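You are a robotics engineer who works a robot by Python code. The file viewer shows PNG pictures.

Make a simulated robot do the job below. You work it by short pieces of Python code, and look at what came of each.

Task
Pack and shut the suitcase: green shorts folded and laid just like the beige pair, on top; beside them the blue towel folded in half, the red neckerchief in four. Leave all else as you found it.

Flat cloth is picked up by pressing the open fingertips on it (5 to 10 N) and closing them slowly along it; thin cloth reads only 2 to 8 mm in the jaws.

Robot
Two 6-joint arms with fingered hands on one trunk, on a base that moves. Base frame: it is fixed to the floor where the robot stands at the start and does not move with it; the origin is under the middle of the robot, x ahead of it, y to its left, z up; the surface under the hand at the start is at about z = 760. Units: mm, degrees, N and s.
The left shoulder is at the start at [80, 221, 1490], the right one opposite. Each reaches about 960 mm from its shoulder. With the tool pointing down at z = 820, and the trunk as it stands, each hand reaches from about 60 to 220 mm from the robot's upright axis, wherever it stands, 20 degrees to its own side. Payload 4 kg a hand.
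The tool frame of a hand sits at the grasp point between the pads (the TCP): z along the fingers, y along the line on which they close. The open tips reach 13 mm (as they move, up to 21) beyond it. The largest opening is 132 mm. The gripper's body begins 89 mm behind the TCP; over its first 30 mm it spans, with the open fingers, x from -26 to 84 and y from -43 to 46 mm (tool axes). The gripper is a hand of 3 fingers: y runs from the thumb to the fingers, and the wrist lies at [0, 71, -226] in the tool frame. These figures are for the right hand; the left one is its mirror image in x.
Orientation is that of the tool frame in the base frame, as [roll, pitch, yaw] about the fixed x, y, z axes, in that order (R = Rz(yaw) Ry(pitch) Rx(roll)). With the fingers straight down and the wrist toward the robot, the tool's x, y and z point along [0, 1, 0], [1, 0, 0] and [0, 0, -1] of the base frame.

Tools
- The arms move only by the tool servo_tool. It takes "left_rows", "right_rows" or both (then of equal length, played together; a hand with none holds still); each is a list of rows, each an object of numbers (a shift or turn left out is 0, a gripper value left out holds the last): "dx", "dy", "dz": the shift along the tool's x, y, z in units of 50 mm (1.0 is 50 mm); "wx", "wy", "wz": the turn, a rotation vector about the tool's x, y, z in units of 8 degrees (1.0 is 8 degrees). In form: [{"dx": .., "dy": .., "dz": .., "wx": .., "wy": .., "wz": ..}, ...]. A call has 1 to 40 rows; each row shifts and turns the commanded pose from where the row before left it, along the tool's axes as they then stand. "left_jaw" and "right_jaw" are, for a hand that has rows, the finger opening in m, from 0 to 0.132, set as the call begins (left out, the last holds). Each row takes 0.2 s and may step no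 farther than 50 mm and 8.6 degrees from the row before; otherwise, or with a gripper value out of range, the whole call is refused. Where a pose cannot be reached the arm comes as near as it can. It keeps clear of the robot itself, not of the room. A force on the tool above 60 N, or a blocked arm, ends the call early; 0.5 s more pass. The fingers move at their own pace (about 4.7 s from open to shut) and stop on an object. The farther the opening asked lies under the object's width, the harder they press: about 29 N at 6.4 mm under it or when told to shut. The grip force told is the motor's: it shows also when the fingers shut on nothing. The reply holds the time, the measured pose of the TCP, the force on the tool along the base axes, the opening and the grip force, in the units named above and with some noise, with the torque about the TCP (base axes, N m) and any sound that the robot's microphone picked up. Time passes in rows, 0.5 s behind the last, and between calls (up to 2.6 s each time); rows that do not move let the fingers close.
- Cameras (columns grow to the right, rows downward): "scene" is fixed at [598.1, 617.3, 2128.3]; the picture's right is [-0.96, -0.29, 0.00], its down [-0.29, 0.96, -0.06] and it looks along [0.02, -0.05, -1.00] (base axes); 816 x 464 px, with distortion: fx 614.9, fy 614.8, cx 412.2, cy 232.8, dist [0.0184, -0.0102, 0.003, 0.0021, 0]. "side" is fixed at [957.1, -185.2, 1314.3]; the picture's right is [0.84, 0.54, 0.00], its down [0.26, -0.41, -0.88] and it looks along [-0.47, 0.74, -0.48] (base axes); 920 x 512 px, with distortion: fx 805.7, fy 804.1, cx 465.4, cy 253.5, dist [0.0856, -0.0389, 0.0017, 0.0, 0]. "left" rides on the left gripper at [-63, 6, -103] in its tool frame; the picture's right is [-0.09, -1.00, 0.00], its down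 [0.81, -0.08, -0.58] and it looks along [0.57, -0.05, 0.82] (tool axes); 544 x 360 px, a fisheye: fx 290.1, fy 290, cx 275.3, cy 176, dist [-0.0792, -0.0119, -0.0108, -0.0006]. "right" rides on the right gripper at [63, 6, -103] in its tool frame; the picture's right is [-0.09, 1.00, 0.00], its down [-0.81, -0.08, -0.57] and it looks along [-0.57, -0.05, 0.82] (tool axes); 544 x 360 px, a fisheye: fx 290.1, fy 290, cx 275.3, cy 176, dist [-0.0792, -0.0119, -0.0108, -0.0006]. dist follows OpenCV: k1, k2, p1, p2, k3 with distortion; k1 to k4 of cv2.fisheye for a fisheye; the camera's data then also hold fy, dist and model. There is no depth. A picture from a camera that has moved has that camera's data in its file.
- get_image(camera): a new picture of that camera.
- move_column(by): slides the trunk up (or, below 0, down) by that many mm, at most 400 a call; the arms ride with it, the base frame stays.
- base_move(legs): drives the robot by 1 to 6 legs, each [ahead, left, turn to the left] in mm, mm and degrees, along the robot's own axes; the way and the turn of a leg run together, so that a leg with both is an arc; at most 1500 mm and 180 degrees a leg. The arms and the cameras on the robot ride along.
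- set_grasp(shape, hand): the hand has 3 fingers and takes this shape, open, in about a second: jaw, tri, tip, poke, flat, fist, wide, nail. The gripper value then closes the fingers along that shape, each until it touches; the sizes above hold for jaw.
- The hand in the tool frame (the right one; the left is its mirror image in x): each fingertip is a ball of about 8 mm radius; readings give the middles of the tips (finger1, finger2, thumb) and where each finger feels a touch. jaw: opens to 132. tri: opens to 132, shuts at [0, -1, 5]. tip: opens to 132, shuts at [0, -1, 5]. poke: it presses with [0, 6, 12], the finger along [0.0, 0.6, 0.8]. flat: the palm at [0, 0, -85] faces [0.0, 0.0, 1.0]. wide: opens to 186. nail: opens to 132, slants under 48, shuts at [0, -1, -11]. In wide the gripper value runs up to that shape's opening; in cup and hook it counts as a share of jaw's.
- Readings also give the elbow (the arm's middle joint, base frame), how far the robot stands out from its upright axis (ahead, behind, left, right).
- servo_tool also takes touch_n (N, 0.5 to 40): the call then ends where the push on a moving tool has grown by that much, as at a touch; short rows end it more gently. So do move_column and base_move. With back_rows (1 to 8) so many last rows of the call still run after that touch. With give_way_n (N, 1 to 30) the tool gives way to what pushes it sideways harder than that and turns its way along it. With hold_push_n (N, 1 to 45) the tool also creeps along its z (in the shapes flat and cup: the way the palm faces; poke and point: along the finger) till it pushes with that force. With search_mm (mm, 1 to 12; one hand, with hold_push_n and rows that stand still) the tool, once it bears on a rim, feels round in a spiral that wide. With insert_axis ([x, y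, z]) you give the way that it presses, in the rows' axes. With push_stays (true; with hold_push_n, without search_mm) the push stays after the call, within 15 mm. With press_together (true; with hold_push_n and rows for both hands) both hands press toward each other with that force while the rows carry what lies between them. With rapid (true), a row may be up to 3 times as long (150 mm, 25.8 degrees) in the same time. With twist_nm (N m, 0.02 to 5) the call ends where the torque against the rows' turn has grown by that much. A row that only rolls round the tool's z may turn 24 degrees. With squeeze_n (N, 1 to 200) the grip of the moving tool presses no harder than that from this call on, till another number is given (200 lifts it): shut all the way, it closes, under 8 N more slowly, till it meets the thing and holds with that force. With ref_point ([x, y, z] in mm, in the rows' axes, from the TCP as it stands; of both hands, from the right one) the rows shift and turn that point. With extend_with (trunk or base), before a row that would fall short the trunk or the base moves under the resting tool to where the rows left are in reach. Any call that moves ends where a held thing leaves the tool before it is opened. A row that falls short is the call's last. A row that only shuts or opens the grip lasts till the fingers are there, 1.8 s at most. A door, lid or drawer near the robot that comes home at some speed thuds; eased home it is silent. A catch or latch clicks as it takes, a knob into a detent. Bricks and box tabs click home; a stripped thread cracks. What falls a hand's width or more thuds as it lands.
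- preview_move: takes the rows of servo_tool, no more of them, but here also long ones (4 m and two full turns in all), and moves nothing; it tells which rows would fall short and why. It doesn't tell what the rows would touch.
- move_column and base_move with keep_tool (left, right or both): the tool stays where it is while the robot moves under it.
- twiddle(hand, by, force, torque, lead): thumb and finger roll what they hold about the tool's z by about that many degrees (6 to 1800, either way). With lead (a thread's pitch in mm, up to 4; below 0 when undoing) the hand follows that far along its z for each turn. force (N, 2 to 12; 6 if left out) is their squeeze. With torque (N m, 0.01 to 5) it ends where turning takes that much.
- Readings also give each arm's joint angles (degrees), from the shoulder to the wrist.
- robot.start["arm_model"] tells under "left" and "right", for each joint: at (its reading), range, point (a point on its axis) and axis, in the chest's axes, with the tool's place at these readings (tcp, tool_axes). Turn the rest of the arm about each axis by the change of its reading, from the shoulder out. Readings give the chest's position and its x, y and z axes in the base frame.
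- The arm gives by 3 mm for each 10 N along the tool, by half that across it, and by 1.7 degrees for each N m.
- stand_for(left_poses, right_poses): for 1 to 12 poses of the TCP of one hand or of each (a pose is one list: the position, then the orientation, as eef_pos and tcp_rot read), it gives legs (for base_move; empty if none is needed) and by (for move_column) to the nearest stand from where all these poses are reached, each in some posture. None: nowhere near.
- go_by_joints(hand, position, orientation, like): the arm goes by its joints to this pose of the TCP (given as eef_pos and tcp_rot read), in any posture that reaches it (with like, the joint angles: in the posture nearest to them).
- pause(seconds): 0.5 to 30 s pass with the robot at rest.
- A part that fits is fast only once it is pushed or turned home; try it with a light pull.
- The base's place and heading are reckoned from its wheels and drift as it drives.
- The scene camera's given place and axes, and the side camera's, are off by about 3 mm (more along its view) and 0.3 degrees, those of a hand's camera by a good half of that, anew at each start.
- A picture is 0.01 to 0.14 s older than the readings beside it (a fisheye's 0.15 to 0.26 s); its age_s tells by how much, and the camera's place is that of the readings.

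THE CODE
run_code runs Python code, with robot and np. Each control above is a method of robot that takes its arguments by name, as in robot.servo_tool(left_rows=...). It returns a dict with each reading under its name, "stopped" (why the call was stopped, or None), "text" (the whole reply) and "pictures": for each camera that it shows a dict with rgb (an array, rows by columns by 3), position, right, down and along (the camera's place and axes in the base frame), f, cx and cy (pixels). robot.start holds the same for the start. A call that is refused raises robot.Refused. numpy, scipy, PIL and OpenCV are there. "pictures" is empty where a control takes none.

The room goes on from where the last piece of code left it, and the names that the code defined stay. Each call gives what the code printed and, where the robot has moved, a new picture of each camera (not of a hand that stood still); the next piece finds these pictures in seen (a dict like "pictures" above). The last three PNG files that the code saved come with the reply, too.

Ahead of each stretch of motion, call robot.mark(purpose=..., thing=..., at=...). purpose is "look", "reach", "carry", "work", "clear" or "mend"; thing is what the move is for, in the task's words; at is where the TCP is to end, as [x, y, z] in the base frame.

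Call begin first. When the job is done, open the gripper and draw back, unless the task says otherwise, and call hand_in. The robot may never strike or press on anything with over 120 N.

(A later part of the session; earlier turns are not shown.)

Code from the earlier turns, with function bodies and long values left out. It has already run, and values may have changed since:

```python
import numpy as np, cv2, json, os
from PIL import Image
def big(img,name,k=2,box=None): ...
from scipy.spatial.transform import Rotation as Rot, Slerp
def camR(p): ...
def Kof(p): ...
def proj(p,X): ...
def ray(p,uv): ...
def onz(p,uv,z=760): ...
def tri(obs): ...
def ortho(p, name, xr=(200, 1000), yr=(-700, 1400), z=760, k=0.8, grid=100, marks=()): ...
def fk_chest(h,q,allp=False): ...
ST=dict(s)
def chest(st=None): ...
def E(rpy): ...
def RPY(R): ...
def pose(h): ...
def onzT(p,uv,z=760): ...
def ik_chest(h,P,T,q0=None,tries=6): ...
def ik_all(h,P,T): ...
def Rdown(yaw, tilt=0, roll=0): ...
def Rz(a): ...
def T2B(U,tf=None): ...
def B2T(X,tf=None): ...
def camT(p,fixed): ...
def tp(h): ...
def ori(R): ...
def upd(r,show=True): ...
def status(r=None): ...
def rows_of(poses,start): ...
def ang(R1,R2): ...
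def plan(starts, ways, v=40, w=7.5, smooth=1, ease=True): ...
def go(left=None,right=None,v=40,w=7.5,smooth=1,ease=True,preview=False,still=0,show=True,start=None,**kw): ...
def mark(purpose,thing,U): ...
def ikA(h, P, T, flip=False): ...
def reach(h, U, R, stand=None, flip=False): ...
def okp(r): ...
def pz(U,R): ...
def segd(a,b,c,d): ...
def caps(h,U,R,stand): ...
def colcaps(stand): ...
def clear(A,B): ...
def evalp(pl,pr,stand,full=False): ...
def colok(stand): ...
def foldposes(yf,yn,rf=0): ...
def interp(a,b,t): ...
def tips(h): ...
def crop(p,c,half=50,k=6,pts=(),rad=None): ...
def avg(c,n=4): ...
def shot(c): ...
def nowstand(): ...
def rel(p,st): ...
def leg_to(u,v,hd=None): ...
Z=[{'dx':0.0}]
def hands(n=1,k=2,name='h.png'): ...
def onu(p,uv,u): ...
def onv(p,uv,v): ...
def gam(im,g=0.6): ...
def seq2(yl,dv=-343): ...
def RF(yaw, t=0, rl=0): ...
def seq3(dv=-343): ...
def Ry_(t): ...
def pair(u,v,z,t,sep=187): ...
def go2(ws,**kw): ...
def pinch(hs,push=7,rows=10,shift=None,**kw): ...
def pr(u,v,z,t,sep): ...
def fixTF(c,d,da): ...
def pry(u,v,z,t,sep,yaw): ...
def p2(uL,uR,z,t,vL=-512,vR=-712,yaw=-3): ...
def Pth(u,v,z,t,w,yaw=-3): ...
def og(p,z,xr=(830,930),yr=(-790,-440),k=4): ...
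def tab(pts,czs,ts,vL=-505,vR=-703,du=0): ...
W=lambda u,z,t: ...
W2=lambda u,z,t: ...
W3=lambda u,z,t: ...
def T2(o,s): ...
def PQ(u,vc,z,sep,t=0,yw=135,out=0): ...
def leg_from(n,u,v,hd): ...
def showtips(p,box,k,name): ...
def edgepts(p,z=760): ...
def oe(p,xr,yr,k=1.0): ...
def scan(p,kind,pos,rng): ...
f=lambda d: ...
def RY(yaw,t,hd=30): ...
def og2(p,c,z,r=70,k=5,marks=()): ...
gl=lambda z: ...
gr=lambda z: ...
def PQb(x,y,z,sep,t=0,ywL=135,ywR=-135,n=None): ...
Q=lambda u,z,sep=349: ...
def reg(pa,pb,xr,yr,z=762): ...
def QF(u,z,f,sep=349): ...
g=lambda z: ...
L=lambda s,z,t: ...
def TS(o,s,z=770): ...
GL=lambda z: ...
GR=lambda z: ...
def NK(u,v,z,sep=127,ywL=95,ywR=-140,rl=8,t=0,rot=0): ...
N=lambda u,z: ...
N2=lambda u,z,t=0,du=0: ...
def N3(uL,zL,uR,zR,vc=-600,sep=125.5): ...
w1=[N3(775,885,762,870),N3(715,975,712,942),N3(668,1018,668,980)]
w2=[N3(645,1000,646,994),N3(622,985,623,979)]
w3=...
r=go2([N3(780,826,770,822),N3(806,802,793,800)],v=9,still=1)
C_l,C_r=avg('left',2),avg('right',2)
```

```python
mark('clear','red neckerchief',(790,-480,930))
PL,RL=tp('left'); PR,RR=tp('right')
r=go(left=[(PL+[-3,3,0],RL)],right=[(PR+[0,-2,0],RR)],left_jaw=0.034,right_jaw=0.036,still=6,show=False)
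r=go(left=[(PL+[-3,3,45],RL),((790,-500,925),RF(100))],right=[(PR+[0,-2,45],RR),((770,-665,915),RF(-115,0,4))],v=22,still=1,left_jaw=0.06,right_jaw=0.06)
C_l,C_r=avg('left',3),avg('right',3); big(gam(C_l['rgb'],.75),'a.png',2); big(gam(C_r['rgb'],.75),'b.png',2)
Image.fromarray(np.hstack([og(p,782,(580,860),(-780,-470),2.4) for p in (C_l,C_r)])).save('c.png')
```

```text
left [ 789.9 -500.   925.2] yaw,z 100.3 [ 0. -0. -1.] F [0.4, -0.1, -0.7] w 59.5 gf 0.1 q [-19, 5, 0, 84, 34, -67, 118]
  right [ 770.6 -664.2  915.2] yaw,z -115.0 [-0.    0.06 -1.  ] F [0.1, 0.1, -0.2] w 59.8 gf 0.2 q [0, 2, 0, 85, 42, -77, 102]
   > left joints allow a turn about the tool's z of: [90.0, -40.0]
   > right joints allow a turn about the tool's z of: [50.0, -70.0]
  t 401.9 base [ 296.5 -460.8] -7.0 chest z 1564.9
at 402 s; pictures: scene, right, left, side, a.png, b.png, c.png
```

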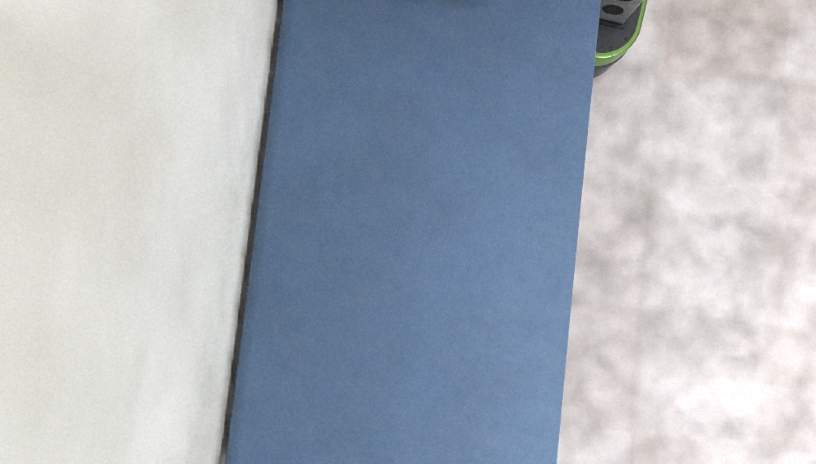

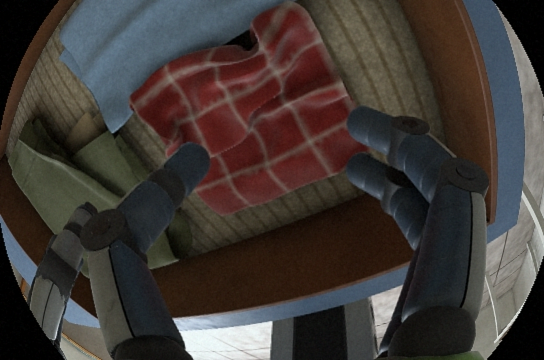

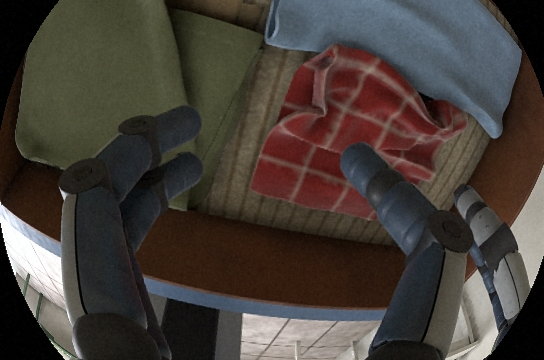

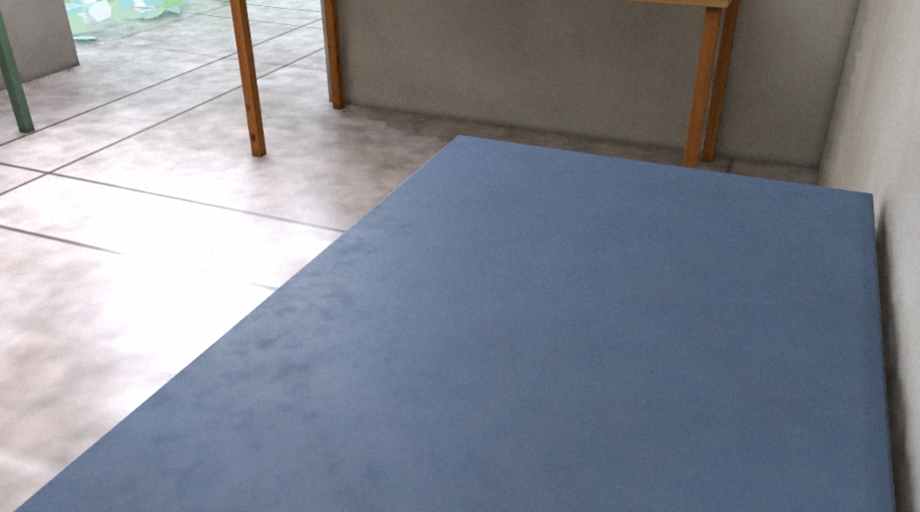

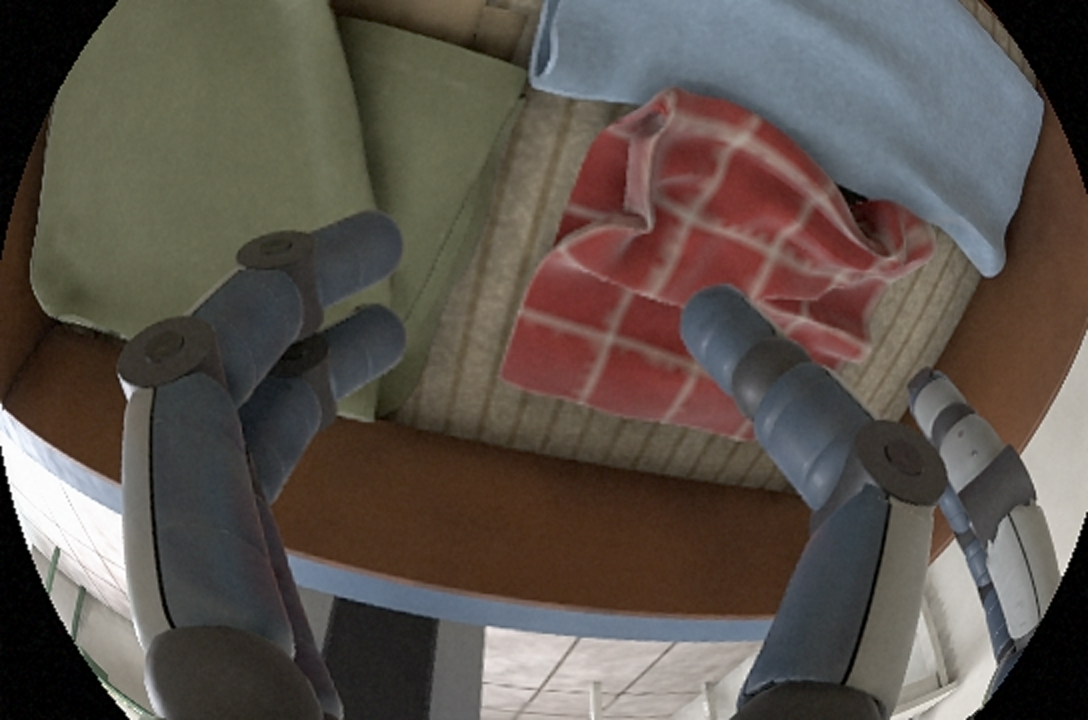

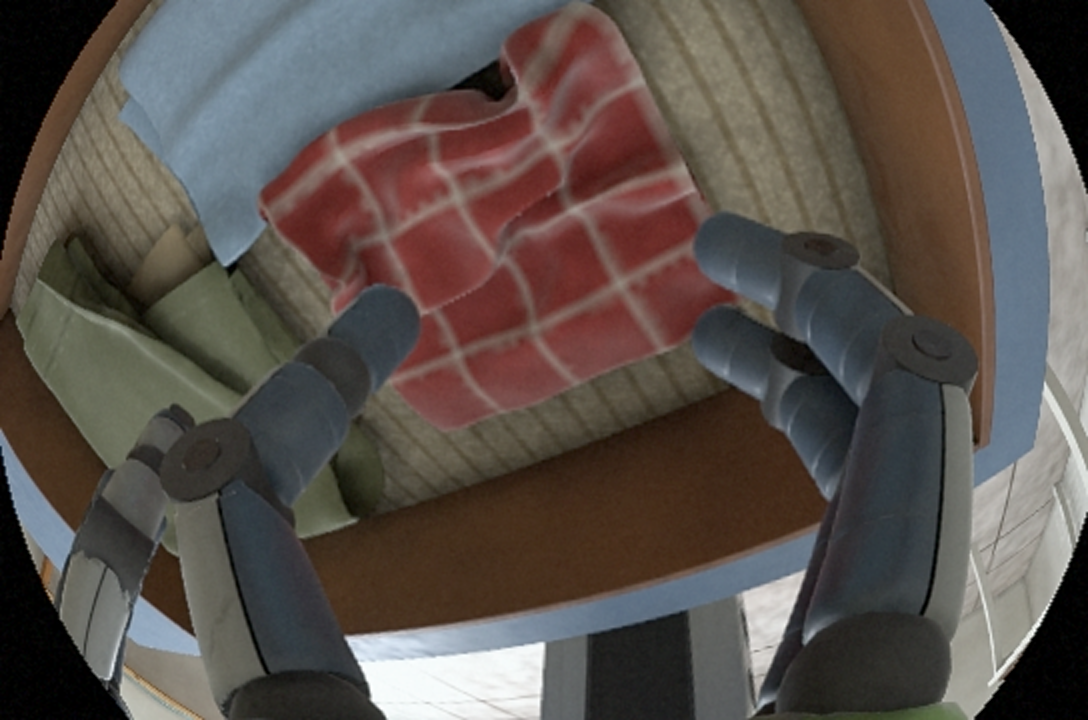

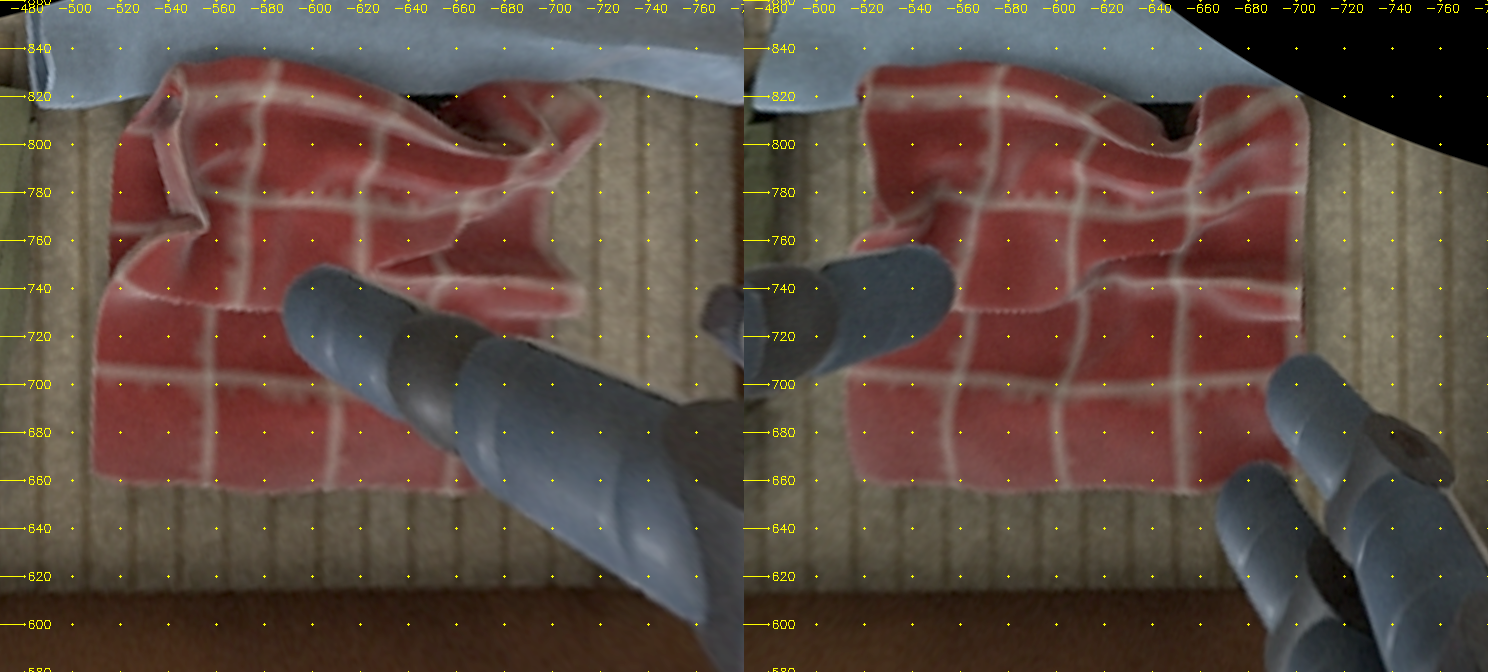

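```python
mark('work','red neckerchief',(741,-590,790))
S=lambda u,z,v=-590,t=0:((u,v,z),RF(-2,t))
wl=[((770,-430,975),RF(112)),((750,-350,1010),RF(128))]
wr=[((755,-630,895),RF(-55,6,2)),S(741,865,-590,3)]
n=nowstand(); print([reach('right',*S(u,z),n[:3]+(1530,)) for u,z in ((741,830),(741,789),(707,789),(707,840))])
r=go(left=wl,right=wr,preview=True)
if okp(r):
    r=go(left=wl,right=wr,right_jaw=0.085,show=False)
    upd(robot.move_column(by=-40),False)
    r=go(right=[S(741,806)],v=15,show=False)
    r=go(right=[S(741,785)],v=4,touch_n=4)
    print(tips('right').round()); print([l for l in ST['text'].split('\n') if 'touch' in l])
    C_l,C_r=avg('left',2),avg('right',2); big(gam(C_l['rgb'],.75),'a.png',2); big(gam(C_r['rgb'],.75),'b.png',2)
```

```text
[(2.8, [-19, 19, 0, 54, 10, -112, 14]), (13.6, [-19, 25, 0, 37, 9, -101, 12]), (9.0, [-20, 17, 0, 50, 10, -106, 14]), (-1.9, [-20, 12, 0, 66, 11, -117, 16])]
17 rows: every row is in reach
left fingertips at the last pose, as now bent (base frame): [[789.0, -138.0, 1006.0], [773.0, -156.0, 1006.0], [840.0, -196.0, 1007.0]]
right fingertips at the last pose, as now bent (base frame): [[886.0, -390.0, 862.0], [890.0, -413.0, 862.0], [812.0, -415.0, 859.0]]
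  left [ 751.1 -349.6  970.8] yaw,z 127.7 [-0.  0. -1.] F [-0.1, -0.5, -0.6] w 59.5 gf 0.0 q [-1, -11, 0, 116, 28, -76, 136]
  right [ 741.2 -590.5  785.3] yaw,z -1.9 [ 0.  0. -1.] F [0.2, 0.1, 0.6] w 83.6 gf 0.0 q [-19, 22, 0, 43, 9, -104, 13]
   > right joints allow a turn about the tool's z of: [160.0, -190.0]
  t 409.6 base [ 296.5 -460.8] -7.0 chest z 1524.5
[[ 791. -580.  781.]
 [ 791. -604.  781.]
 [ 689. -589.  781.]]
[]
at 410 s; pictures: scene, right, left, side, a.png, b.png
```

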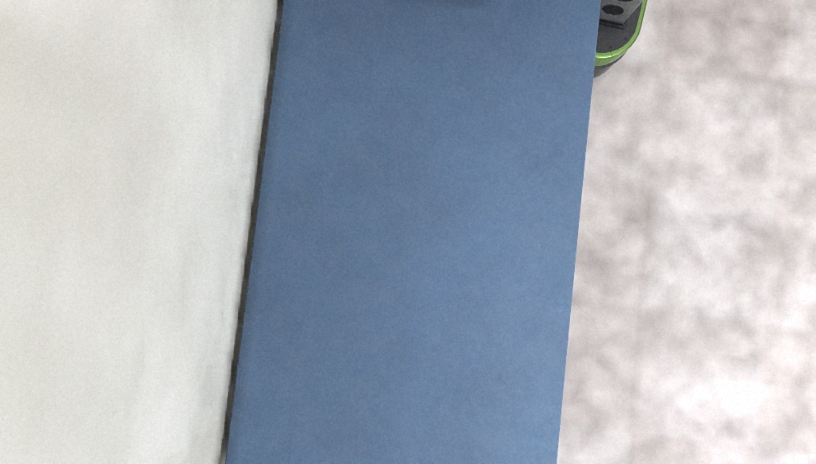

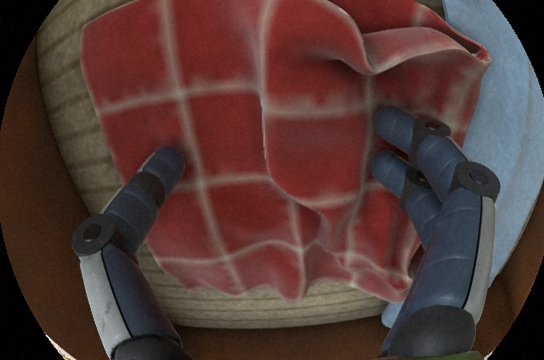

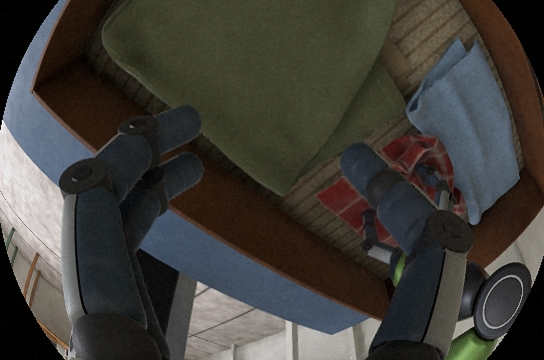

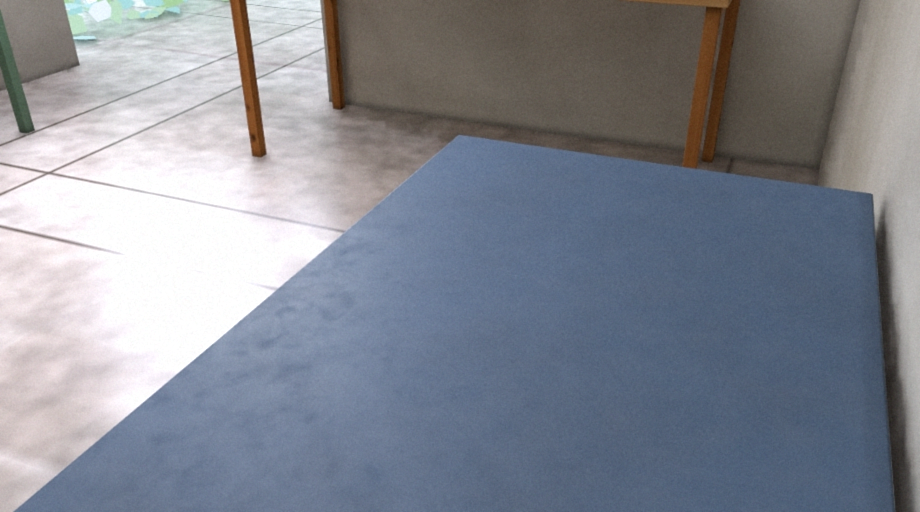

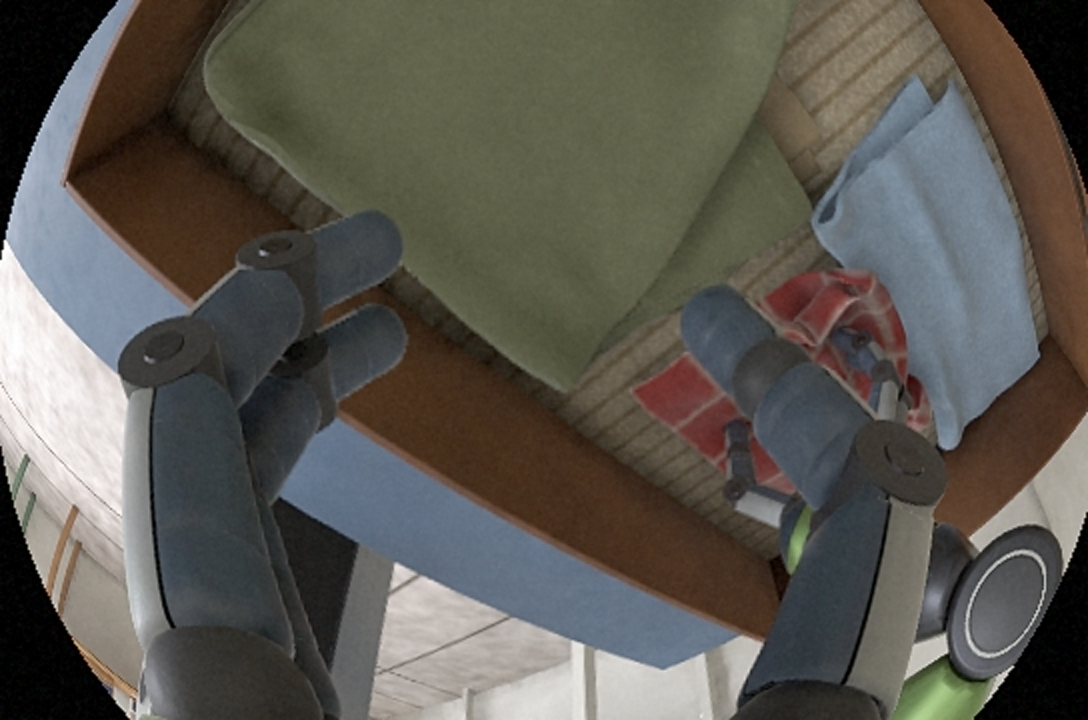

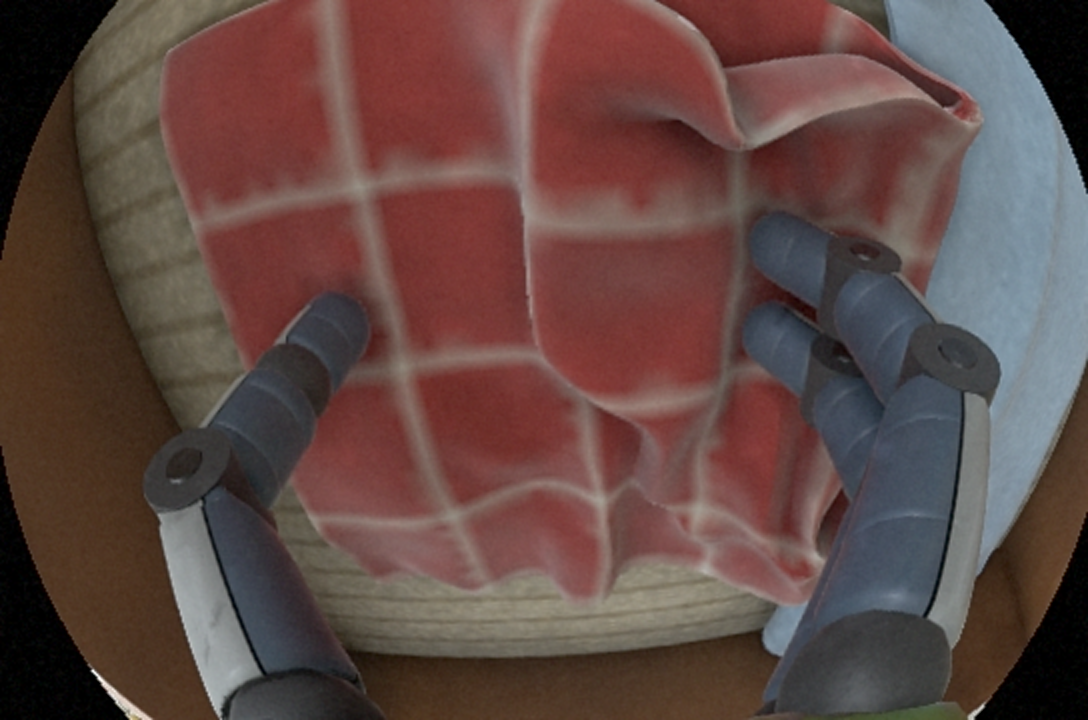

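```python
status()
```

```text
left [ 751.1 -349.6  970.8] yaw,z 127.7 [-0.  0. -1.] F [-0.1, -0.5, -0.6] w 59.5 gf 0.0 q [-1, -11, 0, 116, 28, -76, 136]
  right [ 741.2 -590.5  785.3] yaw,z -1.9 [ 0.  0. -1.] F [0.2, 0.1, 0.6] w 83.6 gf 0.0 q [-19, 22, 0, 43, 9, -104, 13]
  t 409.6 base [ 296.5 -460.8] -7.0 chest z 1524.5
at 410 s; pictures: none, as the robot has not moved
```

```python
p=avg('right',3); big(gam(p['rgb'],0.7),'a.png',2)
p2=avg('left',3); big(gam(p2['rgb'],0.7),'b.png',2)
print(tips('right'))
```

```text
[[ 790.93521817 -580.26948606  780.82779248]
 [ 790.65267098 -603.87260498  780.64628653]
 [ 688.8925168  -588.89203526  781.10840204]]
at 410 s; pictures: a.png, b.png
```

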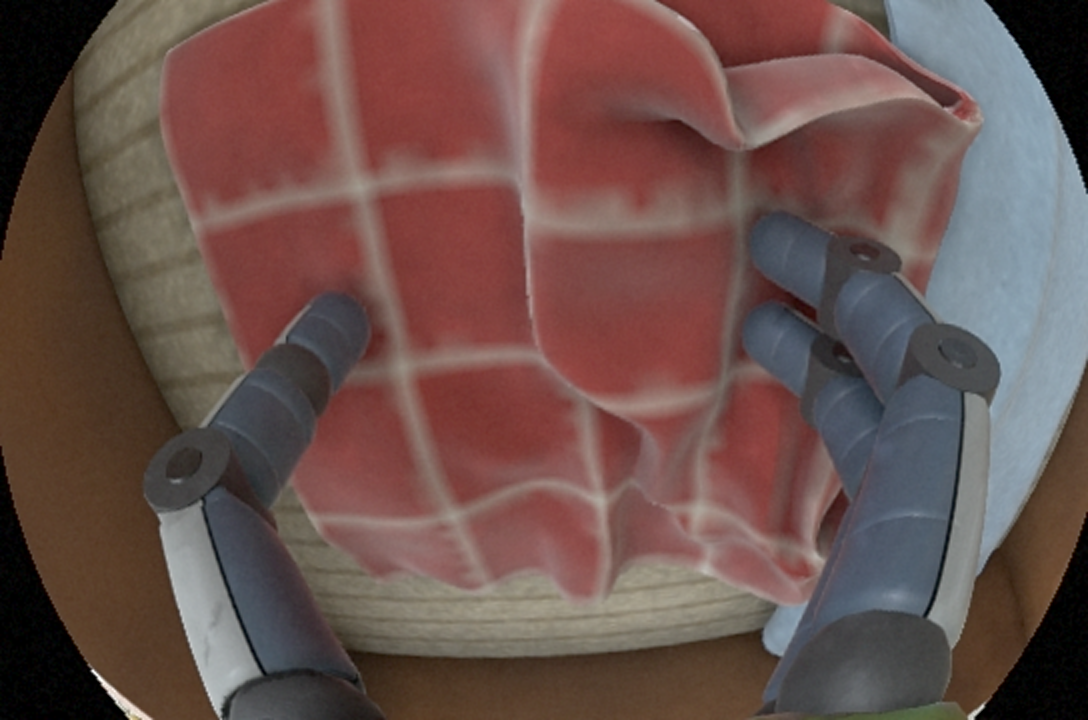

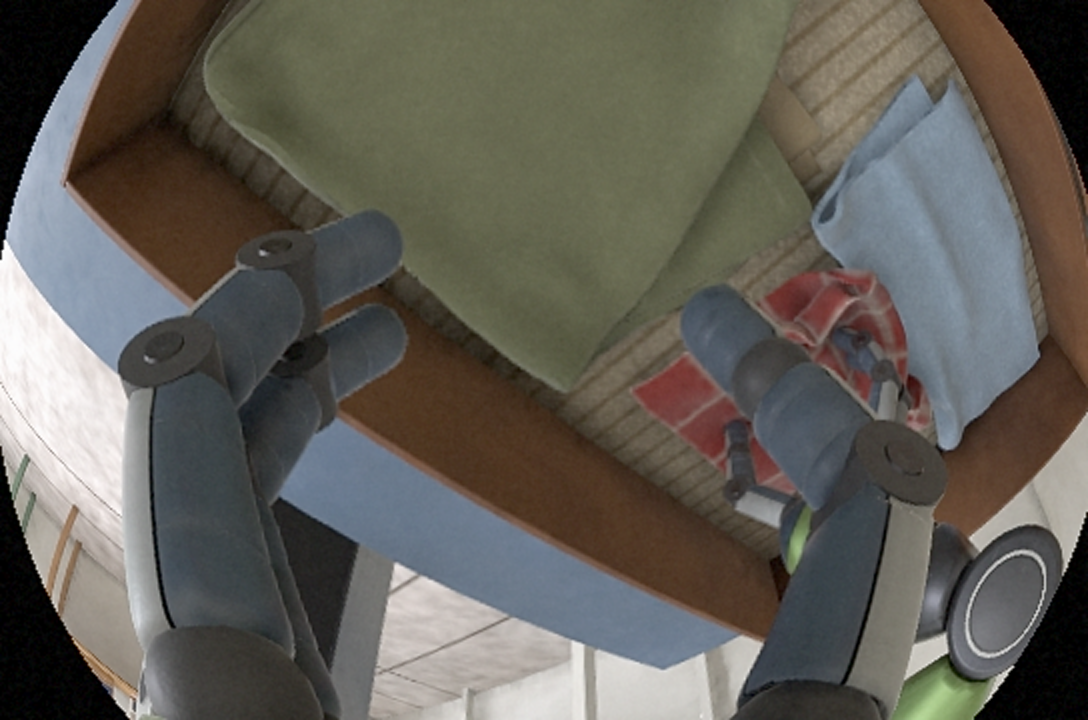

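```python
mark('work','smooth the red neckerchief',(708,-590,784))
r=robot.servo_tool(right_rows=Z*3,hold_push_n=5); upd(r); print(r['text'][-600:])
rows=[{'dy':-d/50} for d in (2,3,4,4,4,4,4,4,3,2)]
r=robot.servo_tool(right_rows=rows,right_jaw=0.116,hold_push_n=5); upd(r); print(tips('right'))
p=avg('right',3); big(gam(p['rgb'],0.7),'a.png',2)
p2=avg('left',3); big(gam(p2['rgb'],0.7),'b.png',2)
```

```text
left [ 750.8 -349.7  970.9] yaw,z 127.7 [-0.  0. -1.] F [-0.1, 0.0, -0.6] w 59.5 gf 0.1 q [-1, -11, 0, 116, 28, -76, 136]
  right [ 741.5 -590.4  784.4] yaw,z -1.9 [ 0.01  0.   -1.  ] F [-0.7, -0.9, 5.7] w 85.0 gf 0.0 q [-19, 22, 0, 43, 9, -103, 13]
   > right joints allow a turn about the tool's z of: [160.0, -190.0]
  t 410.7 base [ 296.5 -460.8] -7.0 chest z 1524.6
_moment: [0.02, -0.19, -0.02]
right_gripper_width: 85.0
right_gripper_force: 0.0
right_shape: jaw
right_fingertips: [[11.8, 50.3, 6.2], [-11.7, 49.9, 4.7], [-0.1, -52.3, 4.1]]
right_joint angles: [-19.0, 21.8, 0.0, 43.1, 9.3, -103.4, 13.0]
right_elbow: [650.0, -517.0, 1191.0]
right joints allow a turn about the tool's z of: [160.0, -190.0]
trunk travel left (down, up): [-778.0, 62.0]
robot x, y, heading: [388.8, -374.2, 5.0]
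stands out: [590.0, 290.0, 290.0, 310.0]
chest position: [393.5, -375.0, 1524.6]
chest axes: [[0.9961, 0.0886, -0.0015], [-0.0886, 0.9961, -0.0004], [0.0015, 0.0005, 1.0]]
  left [ 751.  -349.7  970.8] yaw,z 127.7 [-0.01  0.   -1.  ] F [-0.3, -0.1, -0.4] w 59.5 gf 0.1 q [-1, -11, 0, 116, 28, -76, 136]
  right [ 708.7 -589.   784.7] yaw,z -1.9 [ 0.01 -0.   -1.  ] F [2.1, 0.5, 4.4] w 62.3 gf 1.3 q [-20, 15, 0, 54, 10, -107, 15]
   > right joints allow a turn about the tool's z of: [150.0, -190.0]
  t 413.2 base [ 296.5 -460.8] -7.0 chest z 1524.5
[[ 750.69131628 -578.2564265   779.94833408]
 [ 750.69651052 -602.27033358  779.83770078]
 [ 671.71359359 -588.03919033  781.14284266]]
at 413 s; pictures: scene, right, side, a.png, b.png
```

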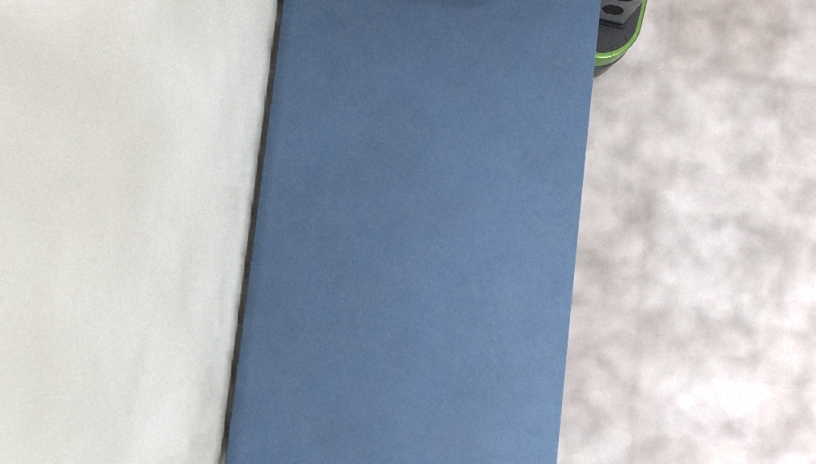

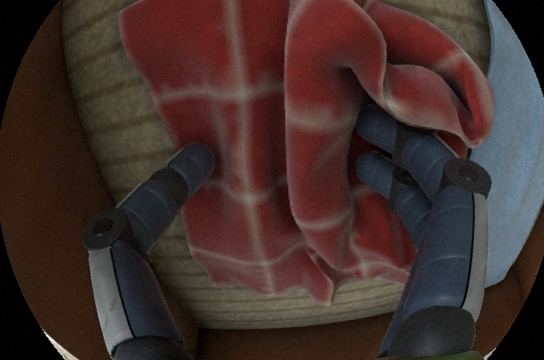

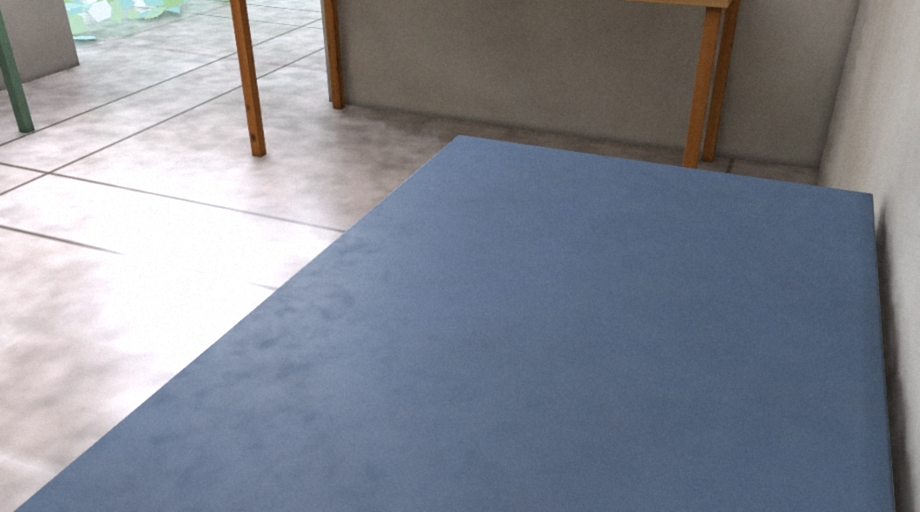

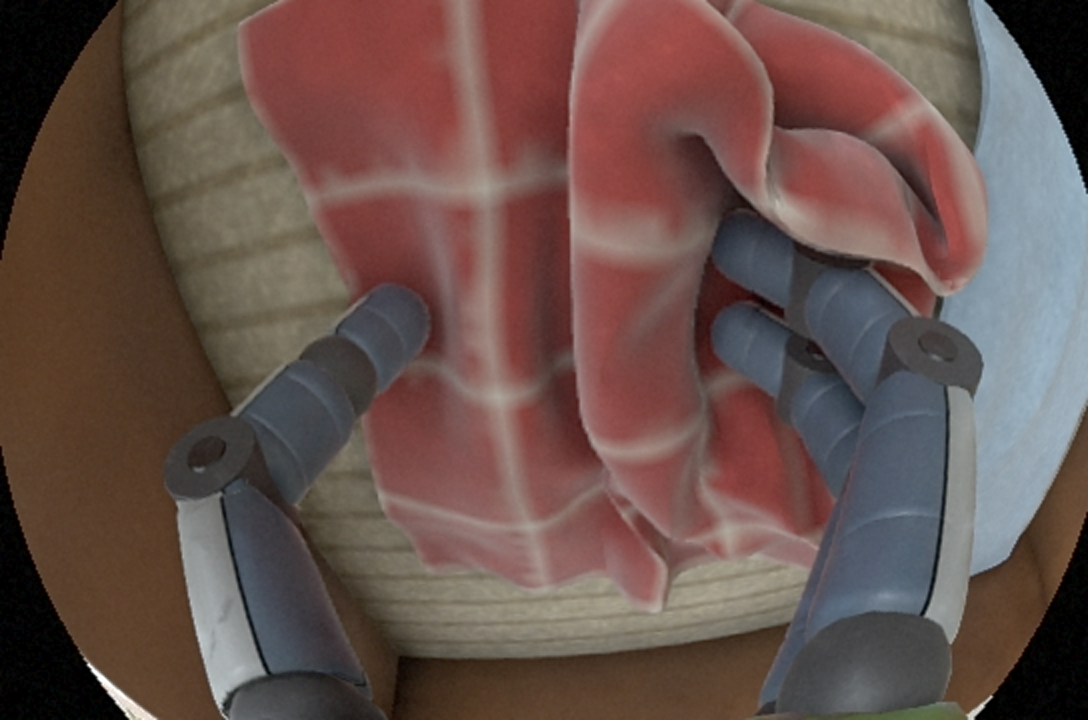

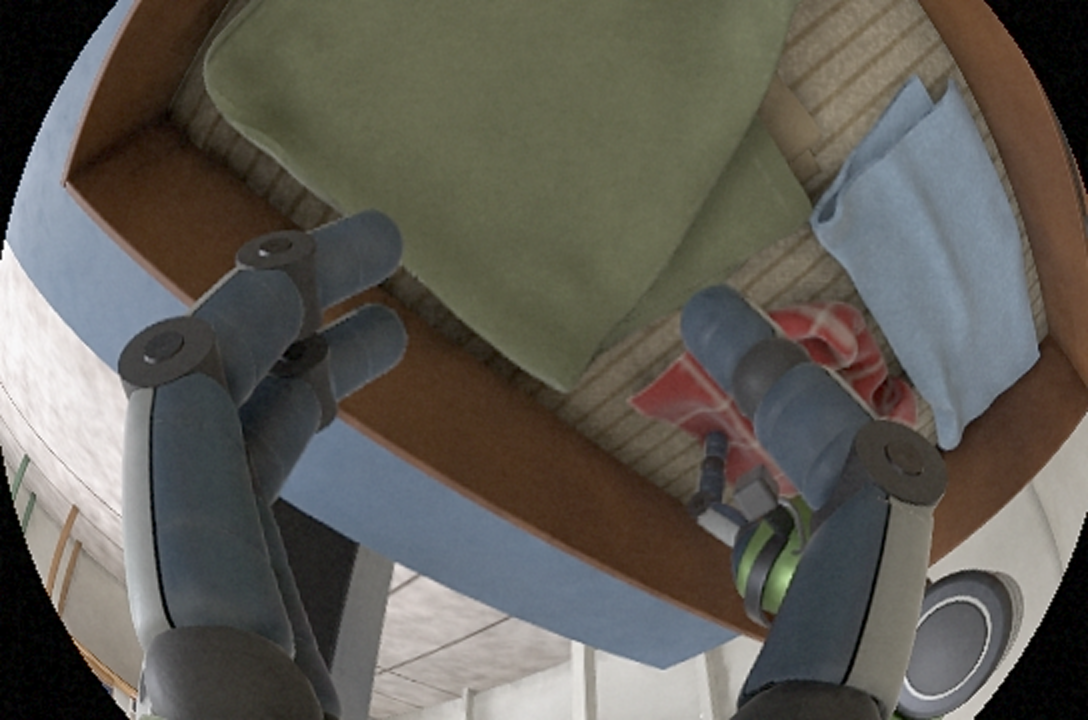

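```python
mark('mend','smooth the red neckerchief',(708,-590,784))
r=robot.servo_tool(right_rows=Z*5,right_jaw=0.125); upd(r); print(tips('right'), r['right_fingertips'])
p=avg('right',3); big(gam(p['rgb'],0.7),'a.png',2)
```

```text
left [ 751.  -349.7  970.9] yaw,z 127.7 [-0.  0. -1.] F [-0.5, 0.0, -0.4] w 59.5 gf 0.0 q [-1, -11, 0, 116, 28, -76, 136]
  right [ 708.3 -588.9  785.1] yaw,z -1.9 [ 0.01 -0.01 -1.  ] F [0.6, 0.1, 0.2] w 124.9 gf 0.1 q [-20, 15, 0, 54, 10, -107, 15]
   > right joints allow a turn about the tool's z of: [150.0, -190.0]
  t 415.4 base [ 296.5 -460.8] -7.0 chest z 1524.5
[[ 779.80984702 -578.05792837  780.70328605]
 [ 778.06260431 -603.61476991  780.63261991]
 [ 636.74382943 -586.72094595  780.42627521]] [[13.2, 71.1, 4.7], [-12.4, 70.2, 4.9], [-0.2, -71.6, 4.3]]
at 415 s; pictures: scene, right, side, a.png
```

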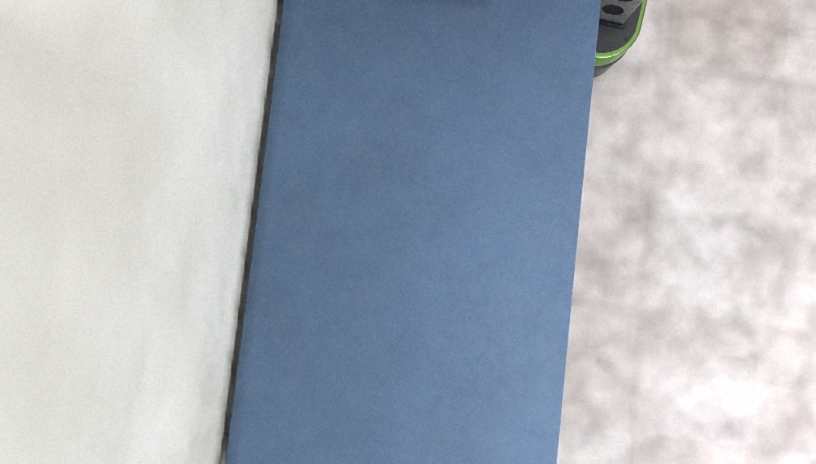

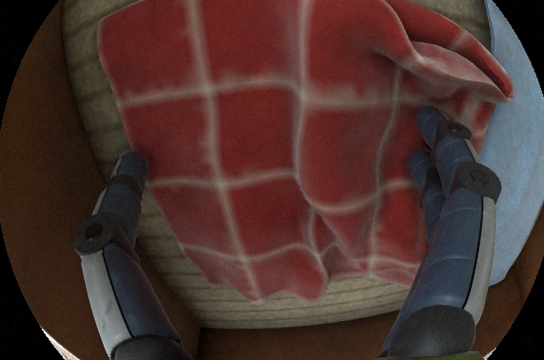

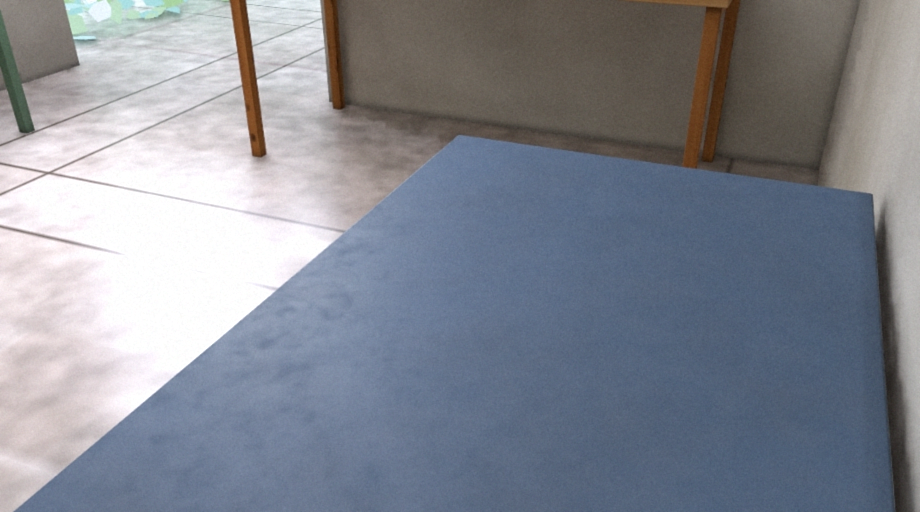

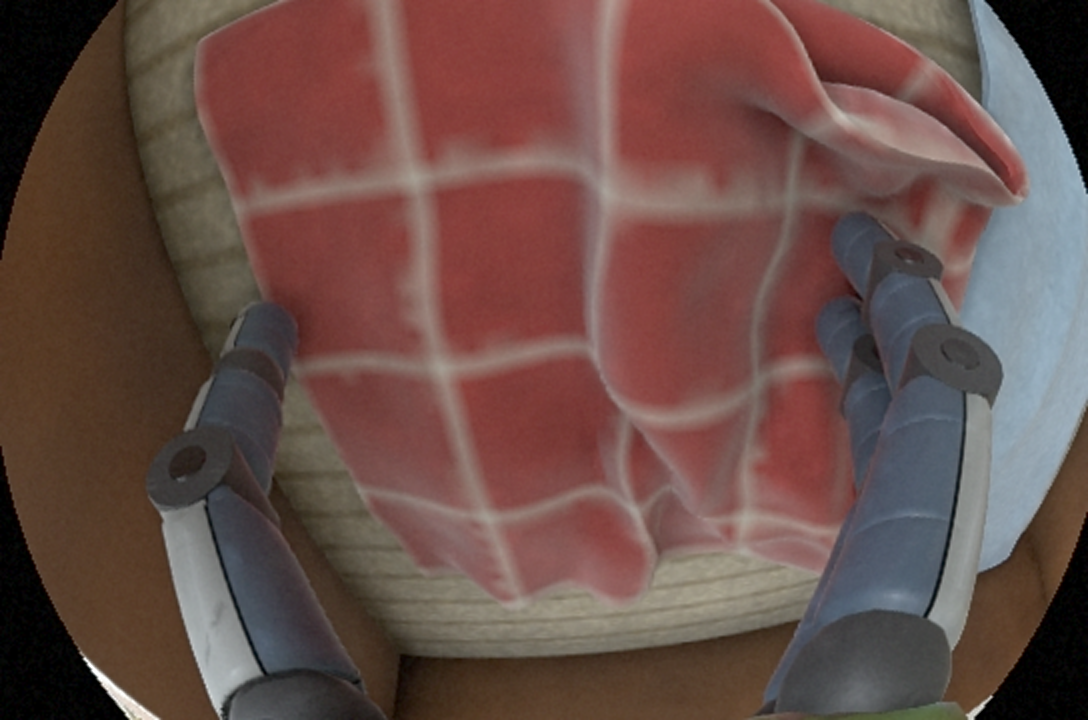

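```python
Image.fromarray(og(p,780,(600,860),(-760,-480),3)).save('a.png')
for pose in [S(712,815),S(735,870,t=8),S(750,930,t=16),S(760,960,v=-610,t=20)]:
    print(pose[0],reach('right',*pose))
r=go(right=[S(710,805),S(735,870,t=8),S(750,930,v=-620,t=16)],v=25,preview=True)
```

```text
(712, -590, 815) (2.1, [-20, 14, 0, 60, 10, -113, 16])
(735, -590, 870) (-2.4, [-20, 9, 0, 77, 9, -117, 17])
(750, -590, 930) (-5.9, [-21, 6, 0, 92, 8, -121, 18])
(760, -610, 960) (-7.6, [-18, 4, 0, 99, 6, -123, 15])
Traceback (most recent call last):
  File "code154", line 4, in <module>
    r=go(right=[S(710,805),S(735,870,t=8),S(750,930,v=-620,t=16)],v=25,preview=True)
  File "code5", line 68, in go
    st={h:tp(h) for h in ways}
          ~~^^^
  File "code5", line 17, in tp
    P,R=pose(h); return B2T(P),Rz(-TF['a'])@R
        ~~~~^^^
TypeError: 'tuple' object is not callable
at 415 s; pictures: a.png
```

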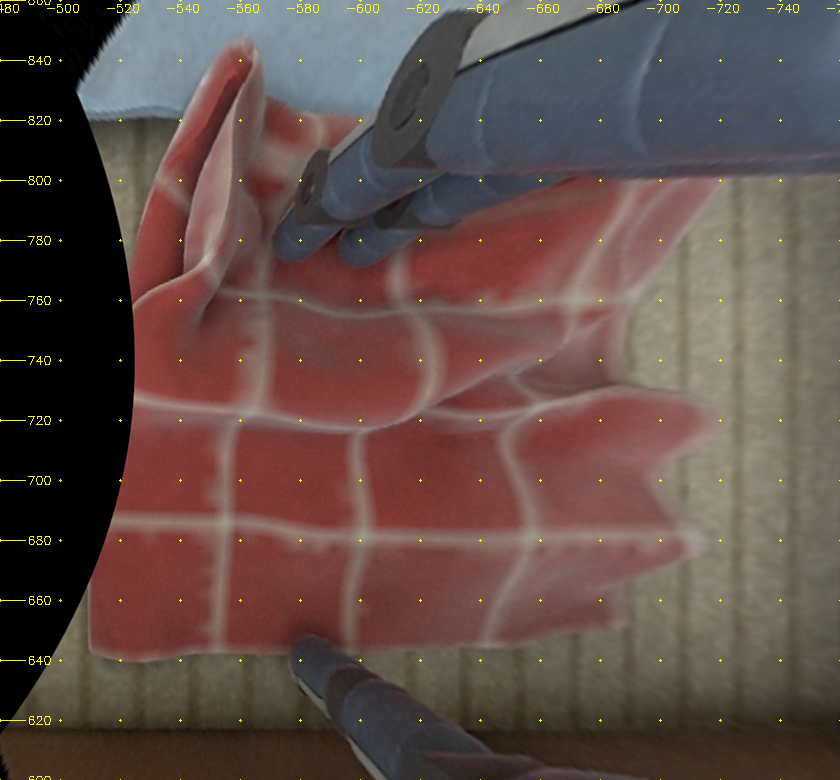

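```python
def pose(h):
    return np.array(ST[h+'_eef_pos'],float),Rot.from_euler('xyz',ST[h+'_tcp_rot'],degrees=True).as_matrix()
status()
for U in [(715,-590,815),(735,-600,870),(760,-610,930),(760,-610,980)]:
    for yaw in (-2,-30,-60,-90):
        print(U,yaw,[reach('right',U,RF(yaw,t))[0] for t in (0,10,20,30,45)])
```

```text
  left [ 751.  -349.7  970.9] yaw,z 127.7 [-0.  0. -1.] F [-0.5, 0.0, -0.4] w 59.5 gf 0.0 q [-1, -11, 0, 116, 28, -76, 136]
  right [ 708.3 -588.9  785.1] yaw,z -1.9 [ 0.01 -0.01 -1.  ] F [0.6, 0.1, 0.2] w 124.9 gf 0.1 q [-20, 15, 0, 54, 10, -107, 15]
  t 415.4 base [ 296.5 -460.8] -7.0 chest z 1524.5
(715, -590, 815) -2 [2.3, 8.2, 16.5, 26.8, 45.3]
(715, -590, 815) -30 [8.4, 14.9, 23.7, 34.5, 51.3]
(715, -590, 815) -60 [20.5, 27.7, 36.8, 47.4, 49.1]
(715, -590, 815) -90 [37.5, 45.6, 55.0, 51.2, 47.4]
(735, -600, 870) -2 [-7.5, -1.3, 7.0, 17.3, 35.8]
(735, -600, 870) -30 [-0.9, 5.7, 14.3, 24.8, 44.0]
(735, -600, 870) -60 [12.0, 19.1, 27.8, 38.2, 48.6]
(735, -600, 870) -90 [29.3, 37.3, 46.5, 50.7, 46.1]
(760, -610, 930) -2 [-16.7, -10.7, -2.7, 7.3, 25.5]
(760, -610, 930) -30 [-9.7, -3.5, 4.6, 14.6, 33.1]
(760, -610, 930) -60 [3.7, 10.3, 18.6, 28.5, 41.7]
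(760, -610, 930) -90 [21.0, 28.6, 37.5, 42.4, 43.3]
(760, -610, 980) -2 [-24.9, -18.8, -10.8, -1.0, 17.1]
(760, -610, 980) -30 [-17.0, -10.9, -3.0, 6.8, 25.2]
(760, -610, 980) -60 [-2.7, 3.7, 11.7, 21.5, 33.1]
(760, -610, 980) -90 [14.7, 22.2, 31.1, 34.1, 34.2]
at 415 s; pictures: none, as the robot has not moved
```

```python
W=[S(711,808,t=2),S(735,868,v=-600,t=15),S(760,930,v=-620,t=28)]
r=go(right=W,v=25,preview=True)
if okp(r):
    mark('clear','red neckerchief',(760,-620,930))
    r=go(right=W,v=25)
    p=avg('right',3); big(gam(p['rgb'],0.7),'a.png',2)
    p2=avg('left',3); big(gam(p2['rgb'],0.7),'b.png',2)
    Image.fromarray(og(p,780,(600,980),(-790,-460),2)).save('c.png')
```

```text
8 rows: every row is in reach
right fingertips at the last pose, as now bent (base frame): [[937.0, -413.0, 957.0], [940.0, -436.0, 956.0], [813.0, -445.0, 891.0]]
  left [ 751.1 -349.9  970.8] yaw,z 127.7 [-0.  0. -1.] F [-0.3, -0.3, -0.4] w 59.5 gf 0.1 q [-1, -11, 0, 116, 28, -76, 136]
  right [ 758.6 -621.1  928.4] yaw,z -2.3 [ 0.47  0.   -0.89] F [0.5, 1.0, -0.1] w 124.9 gf 0.0 q [-18, -2, 0, 100, 4, -110, 13]
   > right joints allow a turn about the tool's z of: [150.0, -180.0]
  t 417.6 base [ 296.5 -460.8] -7.0 chest z 1524.5
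at 418 s; pictures: scene, right, side, a.png, b.png, c.png
```

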